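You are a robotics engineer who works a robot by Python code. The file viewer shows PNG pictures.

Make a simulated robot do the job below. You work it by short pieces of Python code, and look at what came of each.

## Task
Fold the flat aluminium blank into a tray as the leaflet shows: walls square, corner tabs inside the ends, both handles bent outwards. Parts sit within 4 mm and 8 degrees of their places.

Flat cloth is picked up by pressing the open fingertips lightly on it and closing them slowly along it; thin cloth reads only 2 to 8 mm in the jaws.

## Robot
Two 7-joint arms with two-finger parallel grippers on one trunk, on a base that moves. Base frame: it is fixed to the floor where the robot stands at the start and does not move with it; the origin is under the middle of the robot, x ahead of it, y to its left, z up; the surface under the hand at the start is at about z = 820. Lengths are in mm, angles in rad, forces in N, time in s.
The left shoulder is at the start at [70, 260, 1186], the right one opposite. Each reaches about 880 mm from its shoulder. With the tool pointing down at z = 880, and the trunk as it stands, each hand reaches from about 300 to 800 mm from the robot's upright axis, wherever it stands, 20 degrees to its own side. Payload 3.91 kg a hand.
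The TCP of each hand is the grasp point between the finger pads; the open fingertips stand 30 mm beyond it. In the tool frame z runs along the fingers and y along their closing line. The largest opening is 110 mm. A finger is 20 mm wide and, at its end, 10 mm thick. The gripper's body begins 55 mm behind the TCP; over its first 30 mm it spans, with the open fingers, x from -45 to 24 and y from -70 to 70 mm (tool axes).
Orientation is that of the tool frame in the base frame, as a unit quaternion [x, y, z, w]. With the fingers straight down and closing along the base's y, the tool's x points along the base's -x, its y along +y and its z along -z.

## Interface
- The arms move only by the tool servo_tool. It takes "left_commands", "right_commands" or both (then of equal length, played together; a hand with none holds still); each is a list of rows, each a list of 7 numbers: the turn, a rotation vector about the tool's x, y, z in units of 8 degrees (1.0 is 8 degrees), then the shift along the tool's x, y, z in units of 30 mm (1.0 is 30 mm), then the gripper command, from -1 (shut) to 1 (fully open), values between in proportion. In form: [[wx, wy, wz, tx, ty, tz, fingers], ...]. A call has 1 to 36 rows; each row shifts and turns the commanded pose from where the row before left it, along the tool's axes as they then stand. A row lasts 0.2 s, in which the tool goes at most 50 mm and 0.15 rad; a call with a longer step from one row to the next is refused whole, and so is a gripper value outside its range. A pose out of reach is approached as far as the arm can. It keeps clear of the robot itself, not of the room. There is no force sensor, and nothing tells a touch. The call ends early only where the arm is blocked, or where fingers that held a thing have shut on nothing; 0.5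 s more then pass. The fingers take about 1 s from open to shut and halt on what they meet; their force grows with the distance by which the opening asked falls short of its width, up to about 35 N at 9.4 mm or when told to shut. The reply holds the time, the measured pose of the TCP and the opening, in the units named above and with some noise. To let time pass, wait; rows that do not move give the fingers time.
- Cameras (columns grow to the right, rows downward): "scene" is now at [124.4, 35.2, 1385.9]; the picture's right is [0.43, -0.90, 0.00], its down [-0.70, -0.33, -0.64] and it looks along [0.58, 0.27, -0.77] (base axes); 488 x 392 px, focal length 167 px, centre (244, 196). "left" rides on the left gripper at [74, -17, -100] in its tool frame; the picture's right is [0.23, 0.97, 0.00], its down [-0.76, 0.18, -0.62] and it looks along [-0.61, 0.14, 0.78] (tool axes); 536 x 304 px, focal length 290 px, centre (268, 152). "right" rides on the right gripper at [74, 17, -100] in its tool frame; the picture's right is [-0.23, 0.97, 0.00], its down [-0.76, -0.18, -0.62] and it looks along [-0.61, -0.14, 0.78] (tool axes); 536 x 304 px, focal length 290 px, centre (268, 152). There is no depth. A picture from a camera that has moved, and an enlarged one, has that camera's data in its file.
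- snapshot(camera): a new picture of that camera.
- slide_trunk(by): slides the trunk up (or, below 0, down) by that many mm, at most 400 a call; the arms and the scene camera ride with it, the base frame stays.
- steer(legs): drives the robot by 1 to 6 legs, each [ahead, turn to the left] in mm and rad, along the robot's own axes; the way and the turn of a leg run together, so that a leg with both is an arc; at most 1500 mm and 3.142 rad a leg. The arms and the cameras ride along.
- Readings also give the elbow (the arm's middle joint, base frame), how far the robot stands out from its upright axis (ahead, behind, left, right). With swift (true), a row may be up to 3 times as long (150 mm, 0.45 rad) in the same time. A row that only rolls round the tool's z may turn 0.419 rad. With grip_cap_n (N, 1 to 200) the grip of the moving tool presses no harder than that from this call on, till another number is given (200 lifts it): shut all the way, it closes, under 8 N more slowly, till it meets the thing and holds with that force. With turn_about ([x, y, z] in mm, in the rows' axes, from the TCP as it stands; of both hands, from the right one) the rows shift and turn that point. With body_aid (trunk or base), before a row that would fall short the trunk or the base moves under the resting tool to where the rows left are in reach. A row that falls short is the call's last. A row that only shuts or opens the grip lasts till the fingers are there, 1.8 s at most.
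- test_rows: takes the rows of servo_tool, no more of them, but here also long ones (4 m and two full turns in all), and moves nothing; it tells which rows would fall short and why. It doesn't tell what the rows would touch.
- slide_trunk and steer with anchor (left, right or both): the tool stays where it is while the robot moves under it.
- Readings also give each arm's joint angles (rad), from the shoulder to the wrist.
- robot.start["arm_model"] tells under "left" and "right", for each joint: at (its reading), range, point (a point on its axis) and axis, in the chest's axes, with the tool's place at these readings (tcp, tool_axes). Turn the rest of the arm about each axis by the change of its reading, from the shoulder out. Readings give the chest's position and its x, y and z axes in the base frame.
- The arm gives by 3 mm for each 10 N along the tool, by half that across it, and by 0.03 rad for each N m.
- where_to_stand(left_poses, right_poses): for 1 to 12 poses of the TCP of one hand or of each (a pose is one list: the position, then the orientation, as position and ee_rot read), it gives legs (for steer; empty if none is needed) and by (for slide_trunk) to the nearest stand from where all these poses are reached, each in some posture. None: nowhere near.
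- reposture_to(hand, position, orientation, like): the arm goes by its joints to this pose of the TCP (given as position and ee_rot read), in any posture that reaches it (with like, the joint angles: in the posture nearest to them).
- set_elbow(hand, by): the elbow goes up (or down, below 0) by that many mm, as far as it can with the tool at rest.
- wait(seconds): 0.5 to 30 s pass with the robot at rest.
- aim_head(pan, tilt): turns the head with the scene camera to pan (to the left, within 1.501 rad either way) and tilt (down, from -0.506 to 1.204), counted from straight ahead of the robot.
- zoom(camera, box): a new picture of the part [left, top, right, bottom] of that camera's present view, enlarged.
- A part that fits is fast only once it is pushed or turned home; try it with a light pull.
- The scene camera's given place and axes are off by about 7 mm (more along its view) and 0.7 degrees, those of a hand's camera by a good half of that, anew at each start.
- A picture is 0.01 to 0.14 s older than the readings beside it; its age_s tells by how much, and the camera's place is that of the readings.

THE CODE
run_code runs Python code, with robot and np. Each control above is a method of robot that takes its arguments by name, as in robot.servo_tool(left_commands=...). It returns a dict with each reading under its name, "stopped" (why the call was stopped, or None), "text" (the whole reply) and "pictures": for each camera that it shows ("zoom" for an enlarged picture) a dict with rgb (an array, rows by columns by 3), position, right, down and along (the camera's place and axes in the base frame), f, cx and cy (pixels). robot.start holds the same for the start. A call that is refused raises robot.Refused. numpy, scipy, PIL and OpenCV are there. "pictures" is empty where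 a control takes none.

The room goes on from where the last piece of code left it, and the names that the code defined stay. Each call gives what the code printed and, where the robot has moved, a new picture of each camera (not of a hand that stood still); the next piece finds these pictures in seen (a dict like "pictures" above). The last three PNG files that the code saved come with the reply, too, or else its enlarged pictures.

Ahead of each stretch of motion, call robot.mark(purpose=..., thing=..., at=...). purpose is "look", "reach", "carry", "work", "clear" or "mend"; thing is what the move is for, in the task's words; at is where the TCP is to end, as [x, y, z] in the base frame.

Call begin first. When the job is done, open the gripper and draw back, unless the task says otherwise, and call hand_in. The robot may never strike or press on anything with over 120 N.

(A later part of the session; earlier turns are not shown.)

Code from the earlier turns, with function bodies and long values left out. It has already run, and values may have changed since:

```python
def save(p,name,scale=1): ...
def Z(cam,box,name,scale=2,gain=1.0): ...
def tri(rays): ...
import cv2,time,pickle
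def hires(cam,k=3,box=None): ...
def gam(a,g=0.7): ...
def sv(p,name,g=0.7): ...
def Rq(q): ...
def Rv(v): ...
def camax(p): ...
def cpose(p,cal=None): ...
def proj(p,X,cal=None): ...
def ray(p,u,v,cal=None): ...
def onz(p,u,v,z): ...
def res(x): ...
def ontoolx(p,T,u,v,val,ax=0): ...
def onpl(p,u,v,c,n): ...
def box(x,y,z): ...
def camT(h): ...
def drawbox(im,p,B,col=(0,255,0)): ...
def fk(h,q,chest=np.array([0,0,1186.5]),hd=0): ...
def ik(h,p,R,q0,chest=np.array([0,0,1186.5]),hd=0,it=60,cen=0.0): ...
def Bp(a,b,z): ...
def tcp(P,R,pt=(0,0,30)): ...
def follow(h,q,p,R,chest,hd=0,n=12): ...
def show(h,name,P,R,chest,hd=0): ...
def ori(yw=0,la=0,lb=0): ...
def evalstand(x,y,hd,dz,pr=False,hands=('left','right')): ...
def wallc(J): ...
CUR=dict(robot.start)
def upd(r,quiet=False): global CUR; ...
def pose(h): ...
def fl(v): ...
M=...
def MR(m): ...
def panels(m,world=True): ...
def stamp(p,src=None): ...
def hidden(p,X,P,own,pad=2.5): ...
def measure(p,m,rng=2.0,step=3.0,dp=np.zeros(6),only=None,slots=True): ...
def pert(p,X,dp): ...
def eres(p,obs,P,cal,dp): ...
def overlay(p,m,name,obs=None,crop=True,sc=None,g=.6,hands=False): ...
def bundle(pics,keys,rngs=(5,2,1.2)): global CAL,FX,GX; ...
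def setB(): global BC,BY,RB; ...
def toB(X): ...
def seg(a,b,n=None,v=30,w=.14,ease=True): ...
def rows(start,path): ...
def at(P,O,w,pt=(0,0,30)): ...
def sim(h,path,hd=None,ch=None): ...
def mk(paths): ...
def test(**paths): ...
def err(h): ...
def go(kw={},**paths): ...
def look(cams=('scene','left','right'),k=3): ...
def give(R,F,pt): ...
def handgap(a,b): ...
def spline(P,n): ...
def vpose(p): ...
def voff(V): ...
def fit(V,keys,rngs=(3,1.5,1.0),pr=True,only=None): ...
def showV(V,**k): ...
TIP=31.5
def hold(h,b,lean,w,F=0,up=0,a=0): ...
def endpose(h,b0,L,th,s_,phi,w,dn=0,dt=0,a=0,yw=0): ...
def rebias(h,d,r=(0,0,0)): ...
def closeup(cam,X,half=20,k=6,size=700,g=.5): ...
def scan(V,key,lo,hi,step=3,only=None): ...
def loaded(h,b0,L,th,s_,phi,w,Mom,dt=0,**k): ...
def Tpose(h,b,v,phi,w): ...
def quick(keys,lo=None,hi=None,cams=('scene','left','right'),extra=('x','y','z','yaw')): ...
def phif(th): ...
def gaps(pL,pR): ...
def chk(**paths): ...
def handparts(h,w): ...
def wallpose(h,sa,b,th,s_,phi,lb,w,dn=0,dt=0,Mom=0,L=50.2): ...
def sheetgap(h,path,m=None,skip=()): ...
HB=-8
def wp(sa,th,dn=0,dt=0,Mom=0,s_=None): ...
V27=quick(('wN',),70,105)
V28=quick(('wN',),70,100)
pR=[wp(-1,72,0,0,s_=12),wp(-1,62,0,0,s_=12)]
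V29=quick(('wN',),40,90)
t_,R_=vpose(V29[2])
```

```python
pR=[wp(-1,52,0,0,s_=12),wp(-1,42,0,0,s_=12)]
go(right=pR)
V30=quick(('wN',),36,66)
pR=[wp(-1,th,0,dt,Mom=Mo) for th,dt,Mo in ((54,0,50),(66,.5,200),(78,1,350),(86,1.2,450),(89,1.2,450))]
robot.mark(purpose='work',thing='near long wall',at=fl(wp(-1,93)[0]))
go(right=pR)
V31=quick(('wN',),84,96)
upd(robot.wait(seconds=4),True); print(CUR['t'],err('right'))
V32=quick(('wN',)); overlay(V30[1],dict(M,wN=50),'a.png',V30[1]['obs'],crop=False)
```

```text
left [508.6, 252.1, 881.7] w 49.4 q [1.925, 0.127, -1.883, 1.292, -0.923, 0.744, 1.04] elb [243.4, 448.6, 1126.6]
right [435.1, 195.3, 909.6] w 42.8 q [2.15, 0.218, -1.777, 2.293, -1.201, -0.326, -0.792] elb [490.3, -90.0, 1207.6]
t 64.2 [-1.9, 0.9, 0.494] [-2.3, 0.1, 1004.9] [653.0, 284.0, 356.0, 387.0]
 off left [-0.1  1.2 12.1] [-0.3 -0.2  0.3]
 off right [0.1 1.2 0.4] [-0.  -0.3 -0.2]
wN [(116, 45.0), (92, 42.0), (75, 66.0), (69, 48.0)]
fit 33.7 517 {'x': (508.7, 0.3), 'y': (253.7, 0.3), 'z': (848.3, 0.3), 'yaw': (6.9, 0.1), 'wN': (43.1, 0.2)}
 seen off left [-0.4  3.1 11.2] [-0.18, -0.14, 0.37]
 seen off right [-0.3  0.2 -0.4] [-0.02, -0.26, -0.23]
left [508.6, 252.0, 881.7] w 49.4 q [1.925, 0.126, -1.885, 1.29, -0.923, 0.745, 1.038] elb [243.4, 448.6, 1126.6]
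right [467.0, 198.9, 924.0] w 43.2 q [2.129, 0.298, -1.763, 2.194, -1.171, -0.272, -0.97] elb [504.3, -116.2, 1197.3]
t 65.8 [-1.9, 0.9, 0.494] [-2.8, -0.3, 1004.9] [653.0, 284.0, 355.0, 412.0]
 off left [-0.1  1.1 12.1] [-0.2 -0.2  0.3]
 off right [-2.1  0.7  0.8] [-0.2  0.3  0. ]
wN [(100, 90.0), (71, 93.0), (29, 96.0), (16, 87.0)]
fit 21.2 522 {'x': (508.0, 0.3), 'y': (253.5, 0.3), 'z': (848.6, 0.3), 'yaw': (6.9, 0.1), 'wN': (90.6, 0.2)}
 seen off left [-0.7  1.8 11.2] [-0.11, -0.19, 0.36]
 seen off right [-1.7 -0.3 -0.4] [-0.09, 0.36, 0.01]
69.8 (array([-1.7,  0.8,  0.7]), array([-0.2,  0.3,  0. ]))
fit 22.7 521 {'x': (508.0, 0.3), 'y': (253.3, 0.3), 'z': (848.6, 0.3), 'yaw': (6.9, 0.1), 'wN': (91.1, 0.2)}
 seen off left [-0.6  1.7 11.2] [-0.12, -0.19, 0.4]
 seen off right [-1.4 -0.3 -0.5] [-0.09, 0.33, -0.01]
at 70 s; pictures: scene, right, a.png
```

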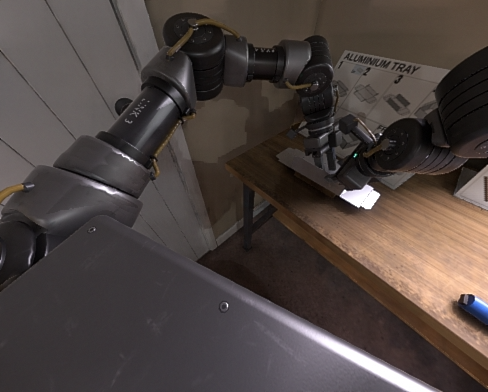

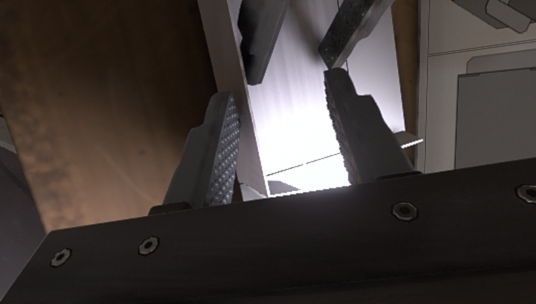

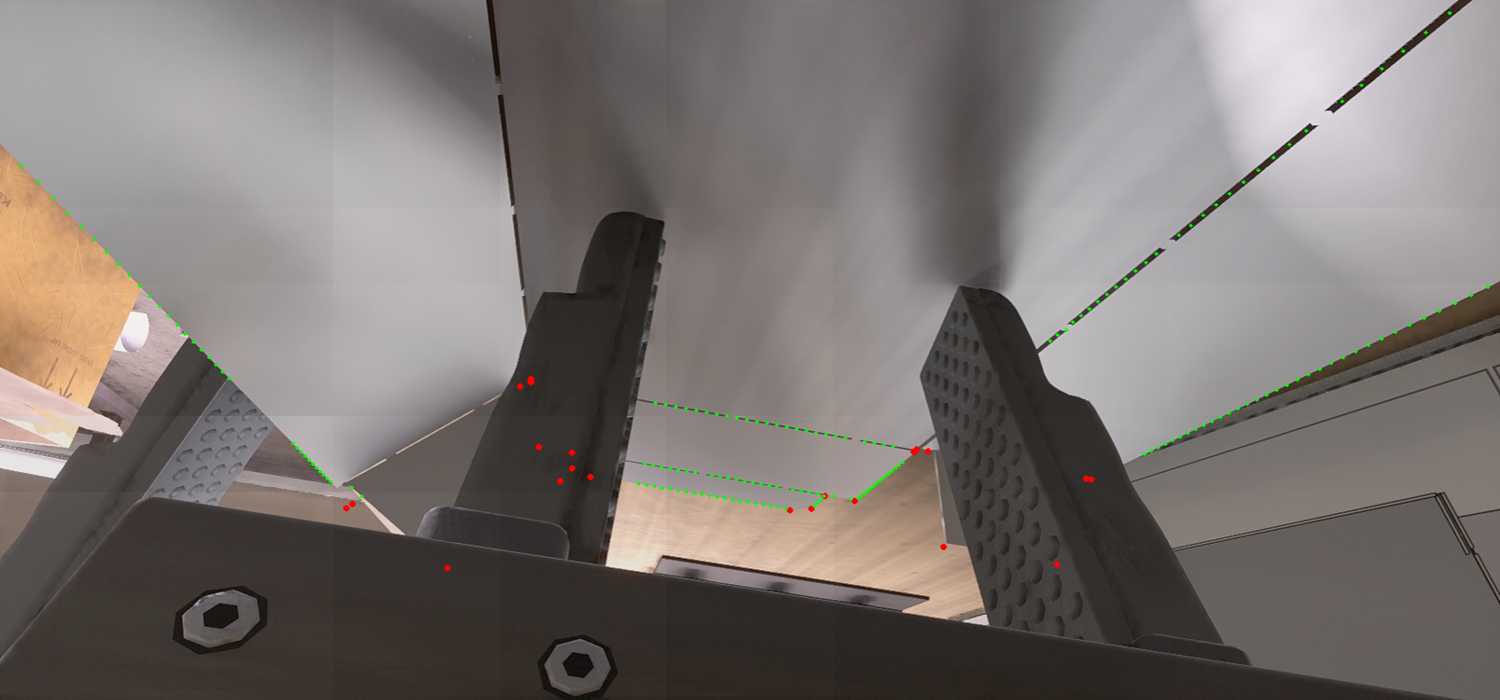

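```python
for dt_ in (10,20):
    upd(robot.wait(seconds=dt_),True); print(CUR['t'],err('right'),err('left'),CUR['chest position'])
    V33=quick(('wN',))
overlay(V33[0],M,'a.png',V33[0]['obs'],crop=False)
```

```text
79.8 (array([-1.6,  0.6,  0.5]), array([-0.2,  0.3, -0.1])) (array([-0.9,  0.6, 12.7]), array([-0.2, -0.2,  0.5])) [-2.6, -0.3, 1004.8]
fit 21.8 525 {'x': (508.2, 0.3), 'y': (253.2, 0.3), 'z': (848.6, 0.3), 'yaw': (7.0, 0.1), 'wN': (91.0, 0.2)}
 seen off left [-0.5  1.5 11.2] [-0.16, -0.19, 0.46]
 seen off right [-1.3 -0.3 -0.6] [-0.09, 0.31, -0.03]
99.8 (array([-0.5,  0.5,  0.8]), array([-0.2,  0.3, -0.1])) (array([-0.7,  0.3, 12.7]), array([-0.3, -0.3,  0.4])) [-2.2, 0.3, 1006.3]
fit 24.6 525 {'x': (508.6, 0.3), 'y': (252.7, 0.3), 'z': (848.6, 0.3), 'yaw': (7.0, 0.1), 'wN': (91.3, 0.2)}
 seen off left [-0.1  0.2 10.9] [-0.18, -0.29, 0.46]
 seen off right [-0.6 -0.4 -0.8] [-0.25, 0.34, -0.12]
at 100 s; pictures: scene, a.png
```

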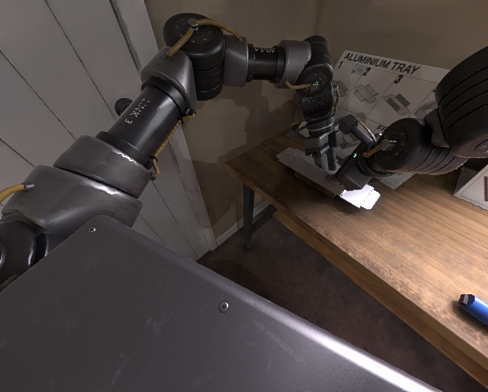

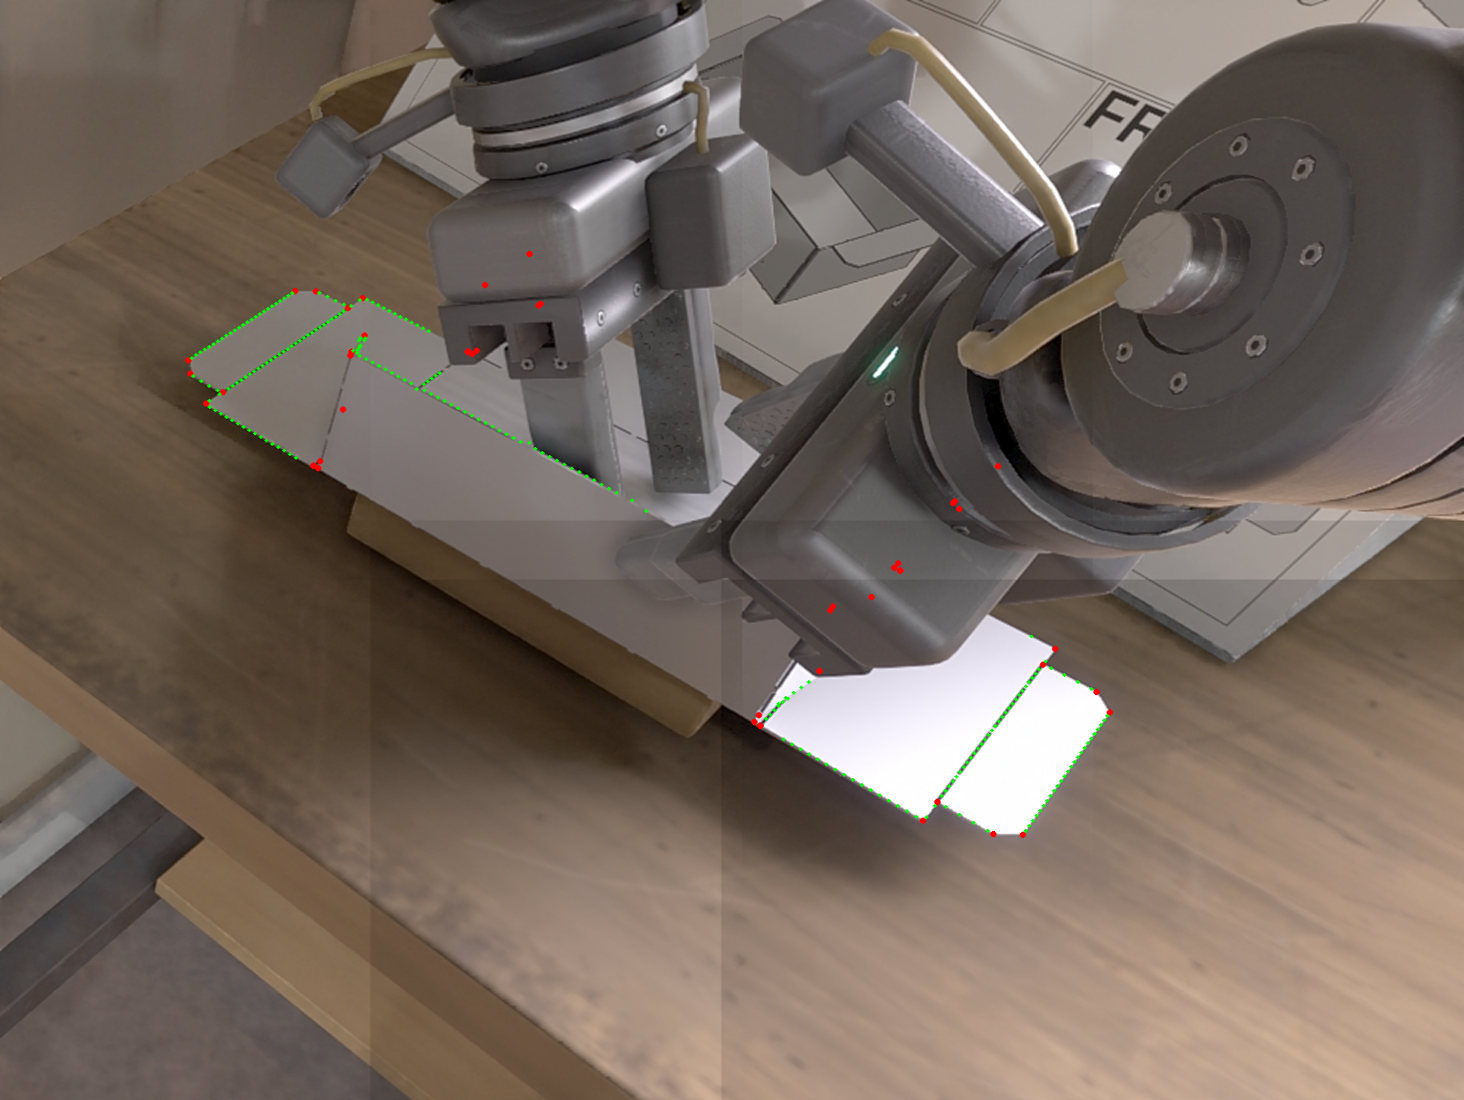

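```python
setB()
pR=[wp(-1,th,0,0,s_=12) for th in (82,70,58,47,38)]
robot.mark(purpose='clear',thing='near long wall',at=fl(pR[-1][0]))
go(right=pR)
V34=quick(('wN',),34,90); showV(V34)
fit(V34,['wN','tNL','tNR','tFR','wF','eL','eR'])
```

```text
left [508.1, 251.1, 882.3] w 49.4 q [1.923, 0.127, -1.881, 1.292, -0.922, 0.742, 1.042] elb [243.4, 448.6, 1126.6]
right [433.5, 192.5, 906.8] w 42.4 q [2.145, 0.222, -1.782, 2.306, -1.196, -0.339, -0.794] elb [489.8, -88.8, 1202.7]
t 101.3 [-1.9, 0.9, 0.494] [-2.5, -0.9, 1007.2] [653.0, 284.0, 356.0, 389.0]
 off left [-0.7  0.3 12.7] [-0.3 -0.2  0.4]
 off right [0.2 0.3 0.2] [ 0.1 -0.1  0.2]
wN [(96, 52.0), (91, 49.0), (89, 40.0), (84, 43.0)]
fit 49.7 532 {'x': (509.1, 0.4), 'y': (252.4, 0.3), 'z': (848.4, 0.3), 'yaw': (7.0, 0.1), 'wN': (51.0, 0.2)}
 seen off left [-0.3  1.3 11.4] [-0.19, -0.15, 0.46]
 seen off right [ 1.1 -0.7 -1.3] [0.12, -0.18, -0.05]
fit 43.4 533 {'wN': (51.1, 0.2), 'tNL': (70.6, 0.6), 'tNR': (80.8, 1.9), 'tFR': (75.8, 0.8), 'wF': (-0.6, 0.2), 'eL': (0.2, 0.2), 'eR': (0.0, 0.2)}
 seen off left [-0.3  1.4 11.4] [-0.2, -0.15, 0.46]
 seen off right [ 1.2 -0.7 -1.3] [0.12, -0.18, -0.06]
at 101 s; pictures: scene, right, a.png, b.png, c.png
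```

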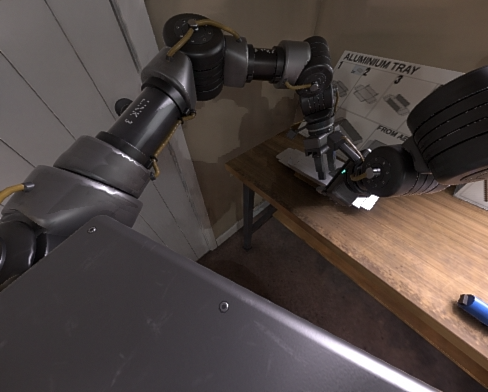

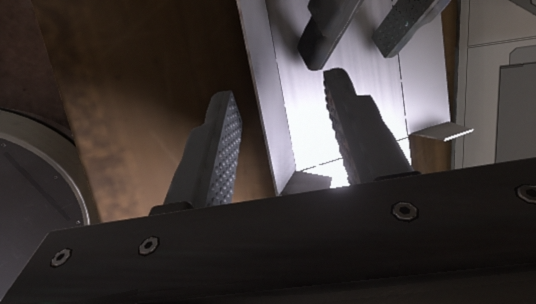

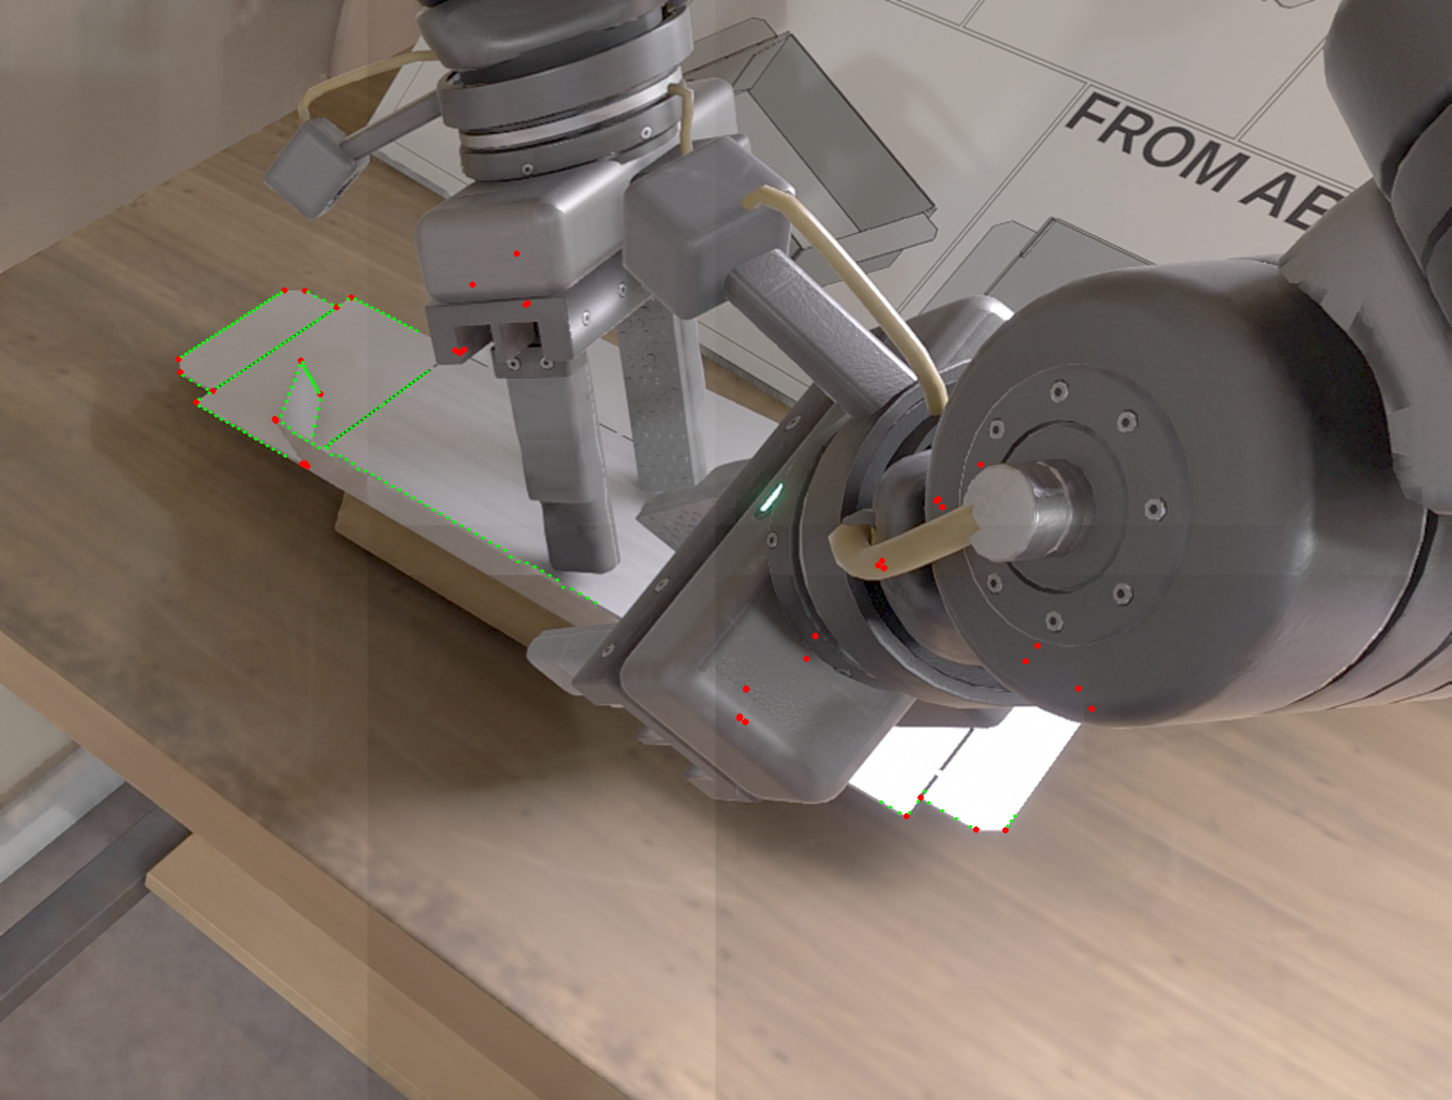

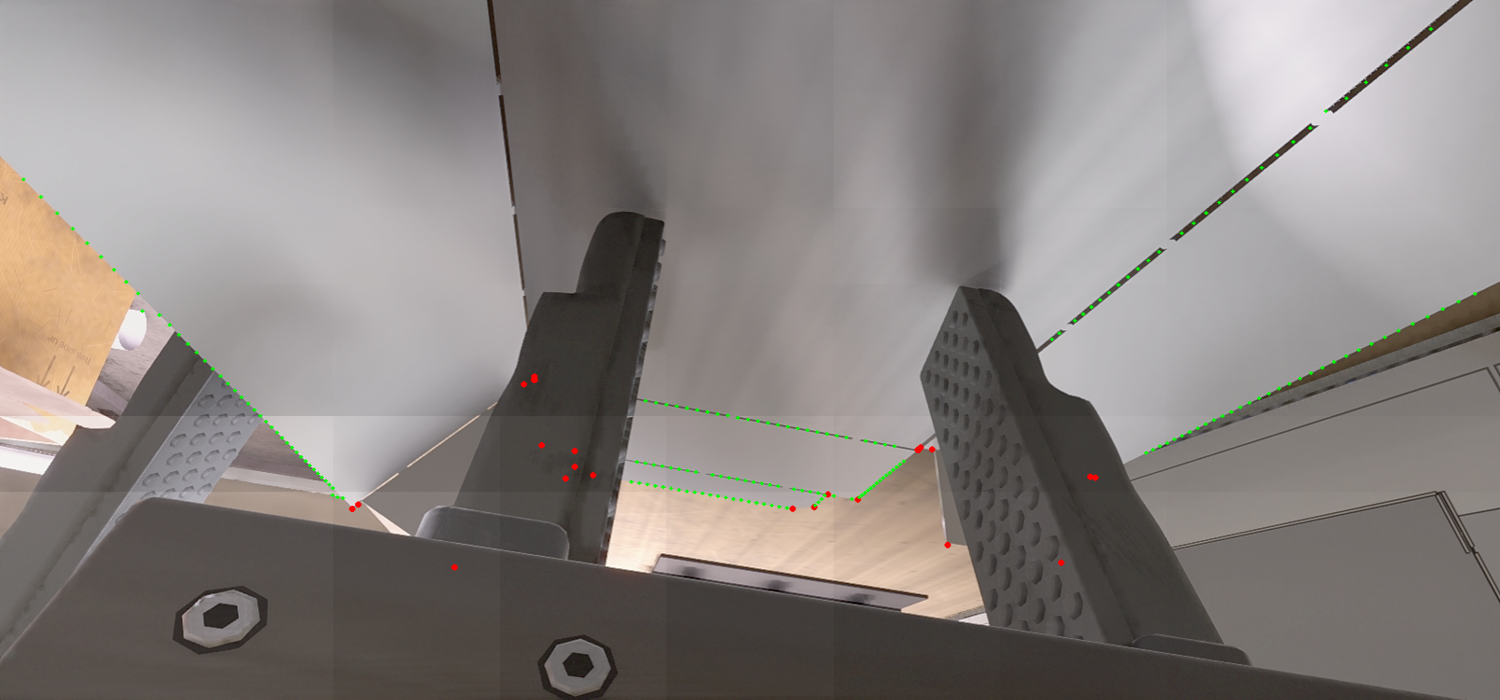

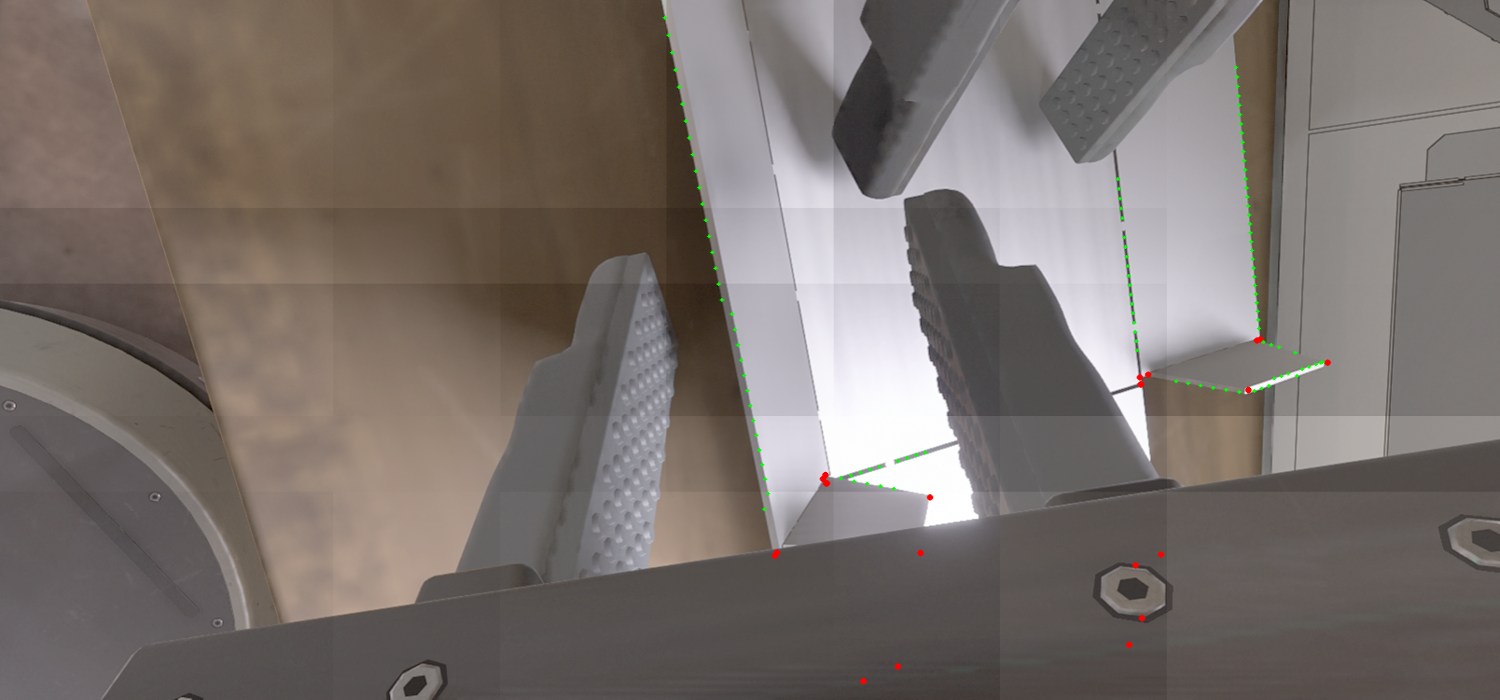

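```python
print('block',toB(onz(V33[0],350*V33[0]['rgb'].shape[1]/1464,533*V33[0]['rgb'].shape[1]/1464,818)),toB(onz(V33[0],693*V33[0]['rgb'].shape[1]/1464,738*V33[0]['rgb'].shape[1]/1464,818)))
M.update(x=508.8,y=252.5,z=848.5,eL=0.,eR=0.,tNR=78.,tFR=77.5); setB()
def hold(h,b,lean,w,F=0,up=0,a=0):
    pt=(-10,0,TIP+.5) if lean<0 else (10,0,TIP+.5)
    p,R,w=at((a,b,up),(-90,0,lean),w,pt); g=give(R,(0,0,-F),pt); g[:2]*=.4; return (p+g,R,w)
HA=24; HW=16
pL=[hold('left',HB,30,50,F=18),hold('left',HB,30,50,up=2),hold('left',HB,30,HW,up=8,a=2),hold('left',HB,30,HW,up=9,a=10),hold('left',HB,30,HW,up=8,a=20),hold('left',HB,30,HW,up=4,a=HA),hold('left',HB,30,HW,up=1,a=HA)]+[hold('left',HB,30,HW,F=F,a=HA) for F in (10,26,40)]
assert chk(left=pL)>15
robot.mark(purpose='work',thing='aluminium blank (hold it down)',at=fl(hold('left',HB,30,HW,a=HA)[0]))
go(left=pL)
pR=[wp(-1,th,0,dt,Mom=Mo) for th,dt,Mo in ((50,0,0),(62,.3,100),(75,.6,250),(88,1,400),(99,1.2,450),(109,1.2,450),(117,1.2,450))]
assert chk(right=pR+[wp(-1,th,0,1.2,Mom=450) for th in (130,145,160,170)])>10
robot.mark(purpose='work',thing='near long wall',at=fl(wp(-1,160)[0]))
go(right=pR)
V35=quick(('wN',),106,124); fit(V35,['wN','tNL','tNR','eL','eR'],rngs=(5,3,1.5)); showV(V35)
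```

```text
block [-38.2  69.8 -30.6] [-37.8 -68.8 -30.6]
sim left 10 q [1.91, 0.06, -1.94, 1.14, -0.91, 0.81, 0.98] err 0.0 wall 109 leaflet 104 lowest 839 elb [ 257.8  426.6 1121.2]
  [(0, -16, 2), (0, -16, 9), (2, -16, 15), (10, -16, 16), (20, -16, 15), (24, -16, 11), (24, -16, 8), (24, -16, 4), (24, -16, 0), (24, -17, -4)]
gaps [25, 22, 30, 36, 45, 50, 50, 50, 47, 45]
every row is in reach
left [532.8, 253.8, 882.0] w 15.5 q [1.92, 0.052, -1.932, 1.138, -0.927, 0.819, 0.981] elb [258.7, 425.2, 1127.0]
right [433.9, 192.7, 906.7] w 42.4 q [2.142, 0.222, -1.782, 2.304, -1.196, -0.34, -0.798] elb [489.8, -88.8, 1202.7]
t 103.6 [-1.9, 0.9, 0.494] [-2.7, -1.0, 1007.5] [676.0, 284.0, 331.0, 389.0]
 off left [-0.  -0.  11.4] [ 0.1 -0.3  0.1]
 off right [0.6 0.5 0.1] [ 0.1 -0.1  0.2]
sim right 11 q [2.03, 0.35, -1.82, 2.11, -1.1, -0.36, -1.15] err 0.1 wall 502 leaflet 126 lowest 846 elb [ 522.2 -127.7 1161.5]
  [(-61, -37, 42), (-52, -37, 48), (-43, -37, 51), (-33, -37, 52), (-26, -36, 51), (-20, -36, 49), (-15, -36, 46), (-8, -36, 41), (-2, -36, 33), (2, -36, 24), (3, -36, 18)]
gaps [45, 40, 36, 32, 29, 26, 25, 23, 18, 15, 12]
every row is in reach
left [532.7, 253.8, 882.0] w 15.5 q [1.918, 0.054, -1.932, 1.136, -0.925, 0.815, 0.979] elb [258.7, 425.2, 1127.0]
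right [480.4, 198.8, 921.0] w 44.0 q [2.1, 0.335, -1.768, 2.161, -1.145, -0.279, -1.056] elb [514.5, -125.9, 1187.5]
t 105.3 [-1.9, 0.9, 0.494] [-2.4, -1.5, 1006.2] [676.0, 284.0, 331.0, 423.0]
 off left [-0.1 -0.  11.4] [-0.2 -0.4  0.3]
 off right [-6.7  0.5  3.4] [0.1 0.6 0.4]
wN [(103, 112.0), (85, 115.0), (51, 109.0), (49, 121.0)]
fit 34.8 515 {'x': (508.2, 0.3), 'y': (253.0, 0.3), 'z': (848.6, 0.3), 'yaw': (6.9, 0.1), 'wN': (112.1, 0.3)}
 seen off left [-1.1  0.8 10.4] [-0.17, -0.41, 0.19]
 seen off right [-6.4  0.6  2.4] [0.21, 0.57, 0.45]
fit 31.5 517 {'wN': (112.1, 0.3), 'tNL': (70.6, 30.0), 'tNR': (80.5, 0.9), 'eL': (-0.1, 0.2), 'eR': (-1.0, 0.2)}
 seen off left [-1.1  1.  10.4] [-0.1, -0.42, 0.22]
 seen off right [-6.4  0.6  2.4] [0.21, 0.57, 0.46]
at 105 s; pictures: scene, right, left, a.png, b.png, c.png
```

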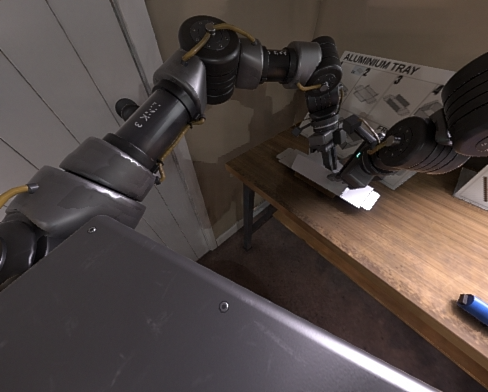

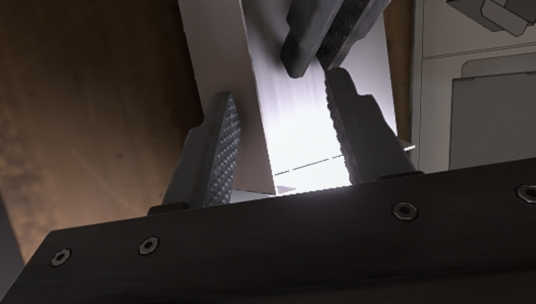

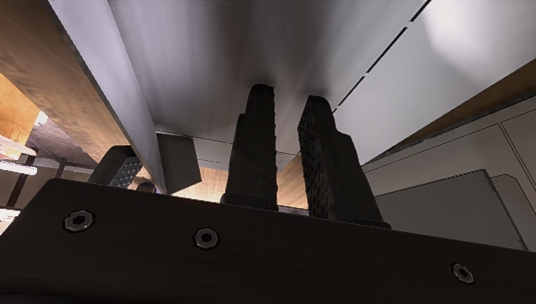

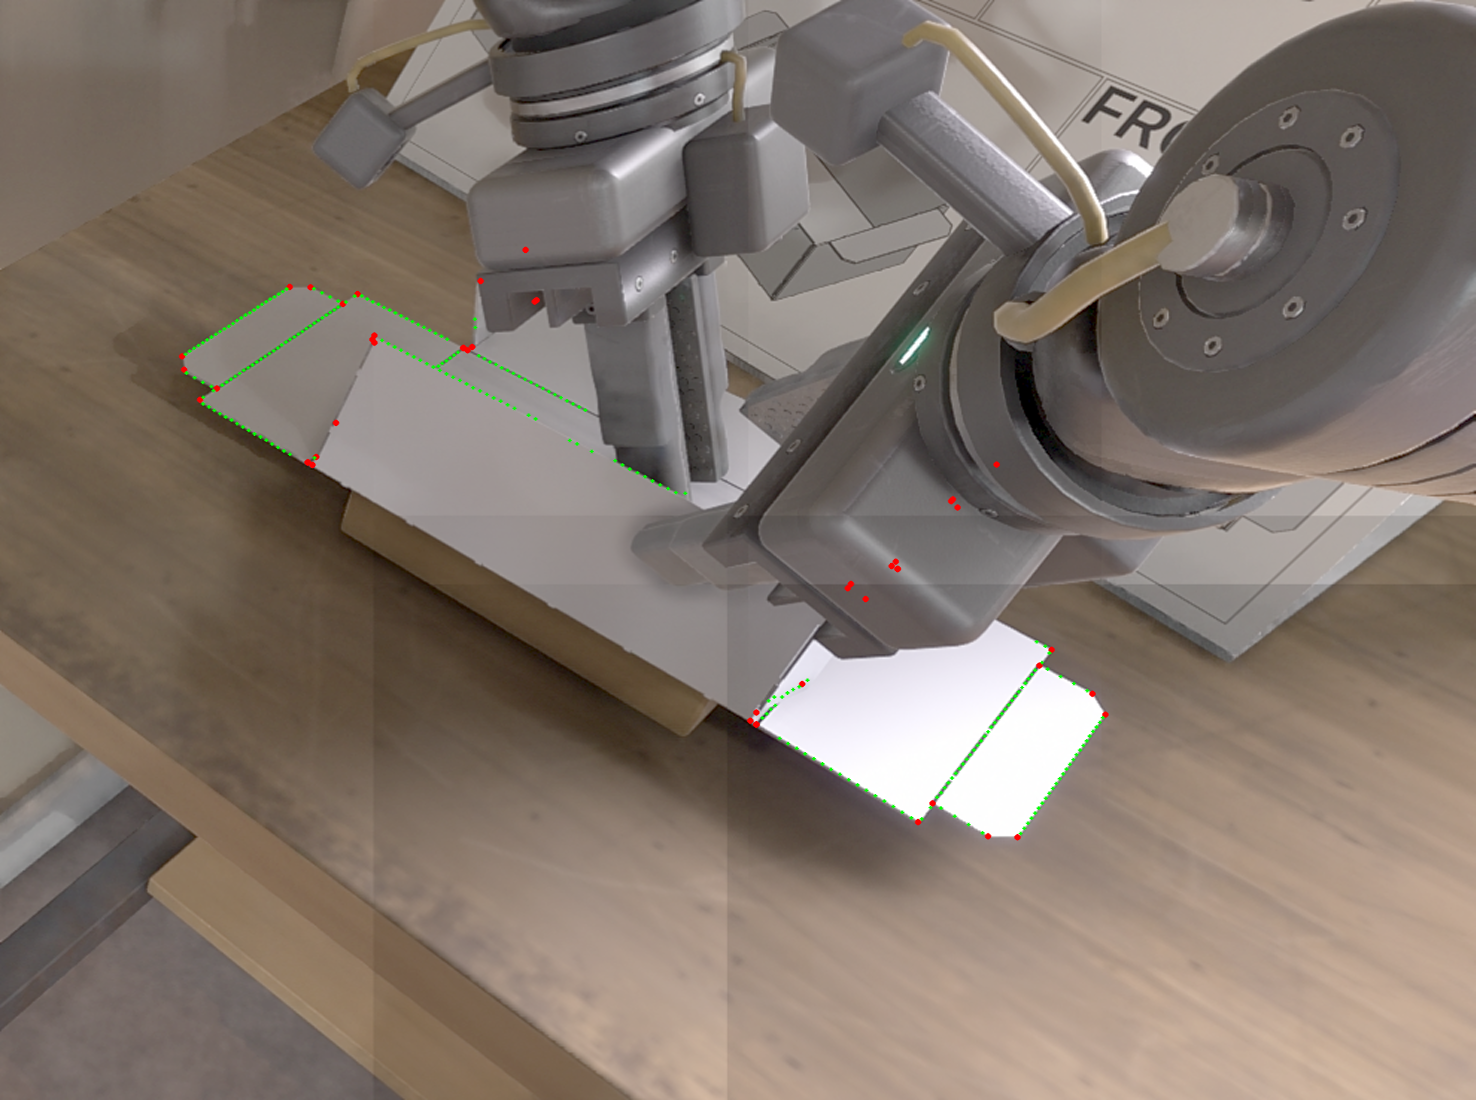

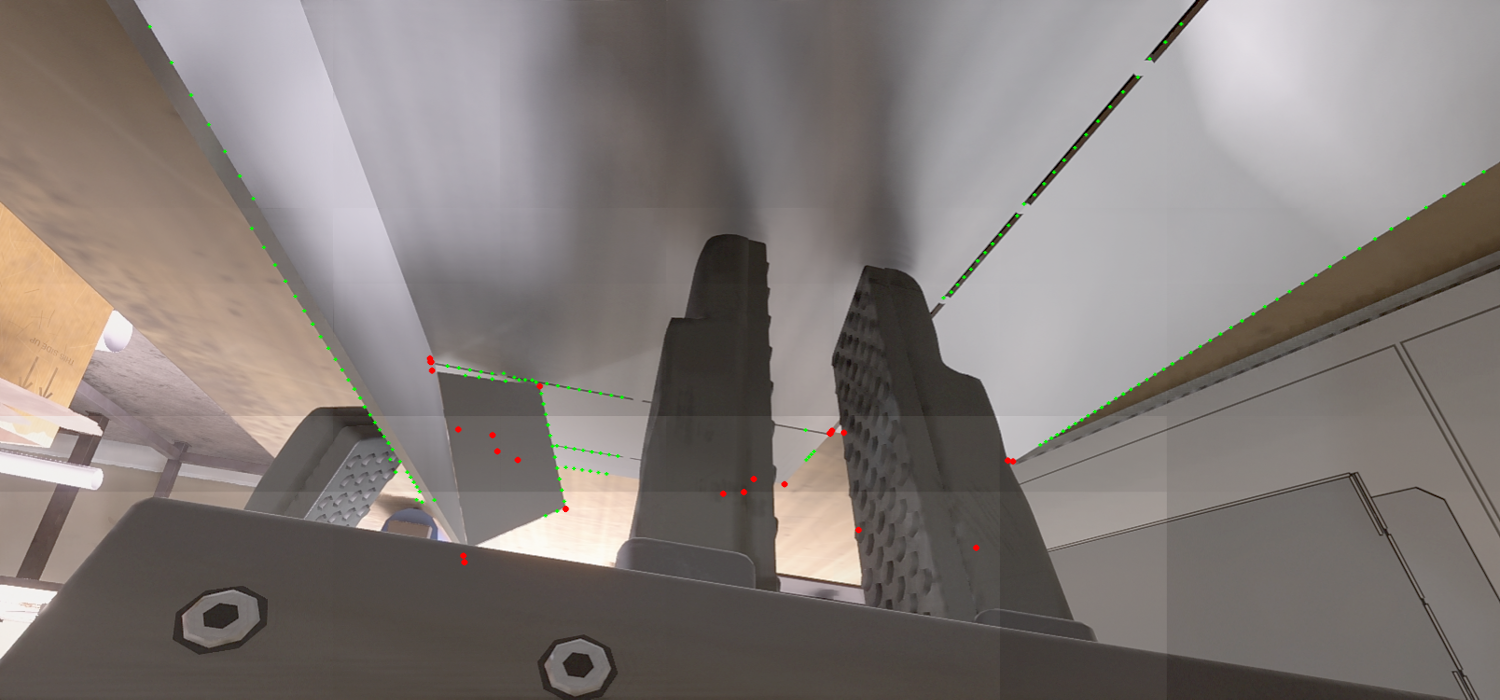

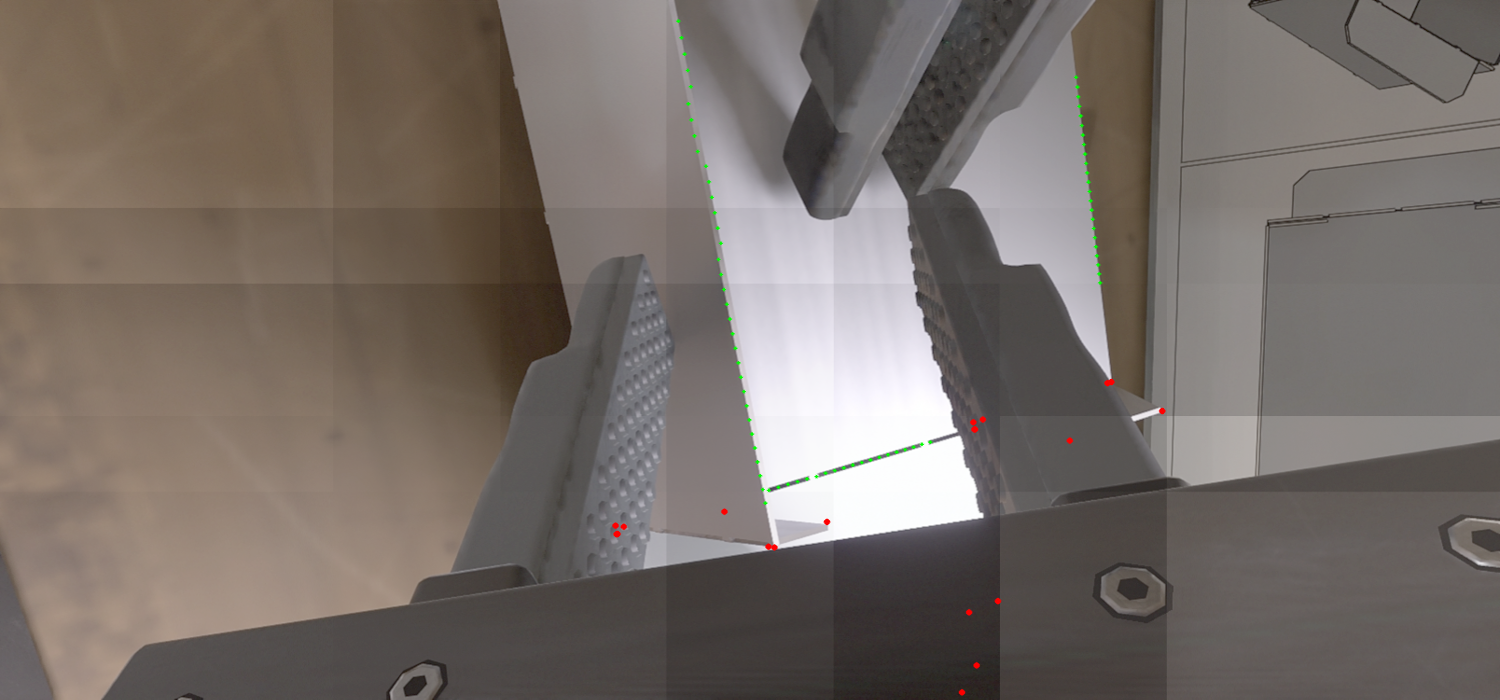

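```python
go(right=[wp(-1,111.5,0,1.2,Mom=420)])
t0=time.time()
for i in range(2):
    upd(robot.wait(seconds=30),True); print(CUR['t'],err('right'),err('left'),time.time()-t0)
V36=quick(('wN',)); setB()
pR=[wp(-1,th,0,0,s_=12.5) for th in (104,92,80,68,57,52)]
robot.mark(purpose='clear',thing='near long wall',at=fl(pR[-1][0]))
go(right=pR)
V37=quick(('wN',),48,100); showV(V37)
```

```text
left [532.8, 253.8, 882.0] w 15.5 q [1.918, 0.054, -1.93, 1.138, -0.925, 0.815, 0.981] elb [258.7, 425.2, 1127.0]
right [480.0, 199.2, 921.2] w 43.3 q [2.101, 0.332, -1.766, 2.162, -1.148, -0.281, -1.049] elb [513.6, -124.9, 1186.8]
t 105.8 [-1.9, 0.9, 0.494] [-1.5, -2.1, 1007.6] [676.0, 284.0, 331.0, 422.0]
 off left [-0.  -0.  11.4] [-0.2 -0.3  0.2]
 off right [-3.6  1.   1.7] [0.2 0.5 0.4]
135.8 (array([-1.7,  0.7,  1.5]), array([0.2, 0.1, 0.2])) (array([-0.1,  1. , 12. ]), array([-0.1, -0.5,  0.5])) 25.729775190353394
165.8 (array([-1.5,  0.7,  1.4]), array([0.2, 0.1, 0.2])) (array([-0. ,  0.9, 12. ]), array([-0.2, -0.4,  0.4])) 53.67599081993103
fit 24.5 517 {'x': (509.4, 0.3), 'y': (252.5, 0.3), 'z': (848.5, 0.3), 'yaw': (7.6, 0.1), 'wN': (112.1, 0.3)}
 seen off left [ 0.2  0.7 10.2] [-0.19, -0.4, 0.4]
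 seen off right [-1.9 -0.2  1. ] [0.19, 0.28, 0.19]
left [532.8, 254.7, 882.6] w 15.4 q [1.918, 0.054, -1.929, 1.14, -0.925, 0.815, 0.983] elb [258.7, 425.2, 1127.0]
right [444.2, 192.2, 913.9] w 42.7 q [2.143, 0.262, -1.773, 2.281, -1.178, -0.316, -0.867] elb [497.1, -104.3, 1204.5]
t 167.3 [-1.9, 0.9, 0.494] [-0.6, -1.0, 1006.0] [677.0, 284.0, 331.0, 402.0]
 off left [ 0.1  0.9 12. ] [-0.2 -0.5  0.4]
 off right [ 0.7 -0.1 -0.9] [ 0.1 -0.1  0. ]
wN [(92, 66.0), (50, 69.0), (34, 75.0), (33, 78.0)]
fit 35.7 517 {'x': (509.7, 0.3), 'y': (252.2, 0.3), 'z': (848.4, 0.3), 'yaw': (7.6, 0.1), 'wN': (66.6, 0.2)}
 seen off left [ 0.3  1.  10.5] [-0.19, -0.22, 0.37]
 seen off right [-0.7 -0.3 -0.6] [0.2, 0.03, 0.08]
at 167 s; pictures: scene, right, a.png, b.png, c.png
```

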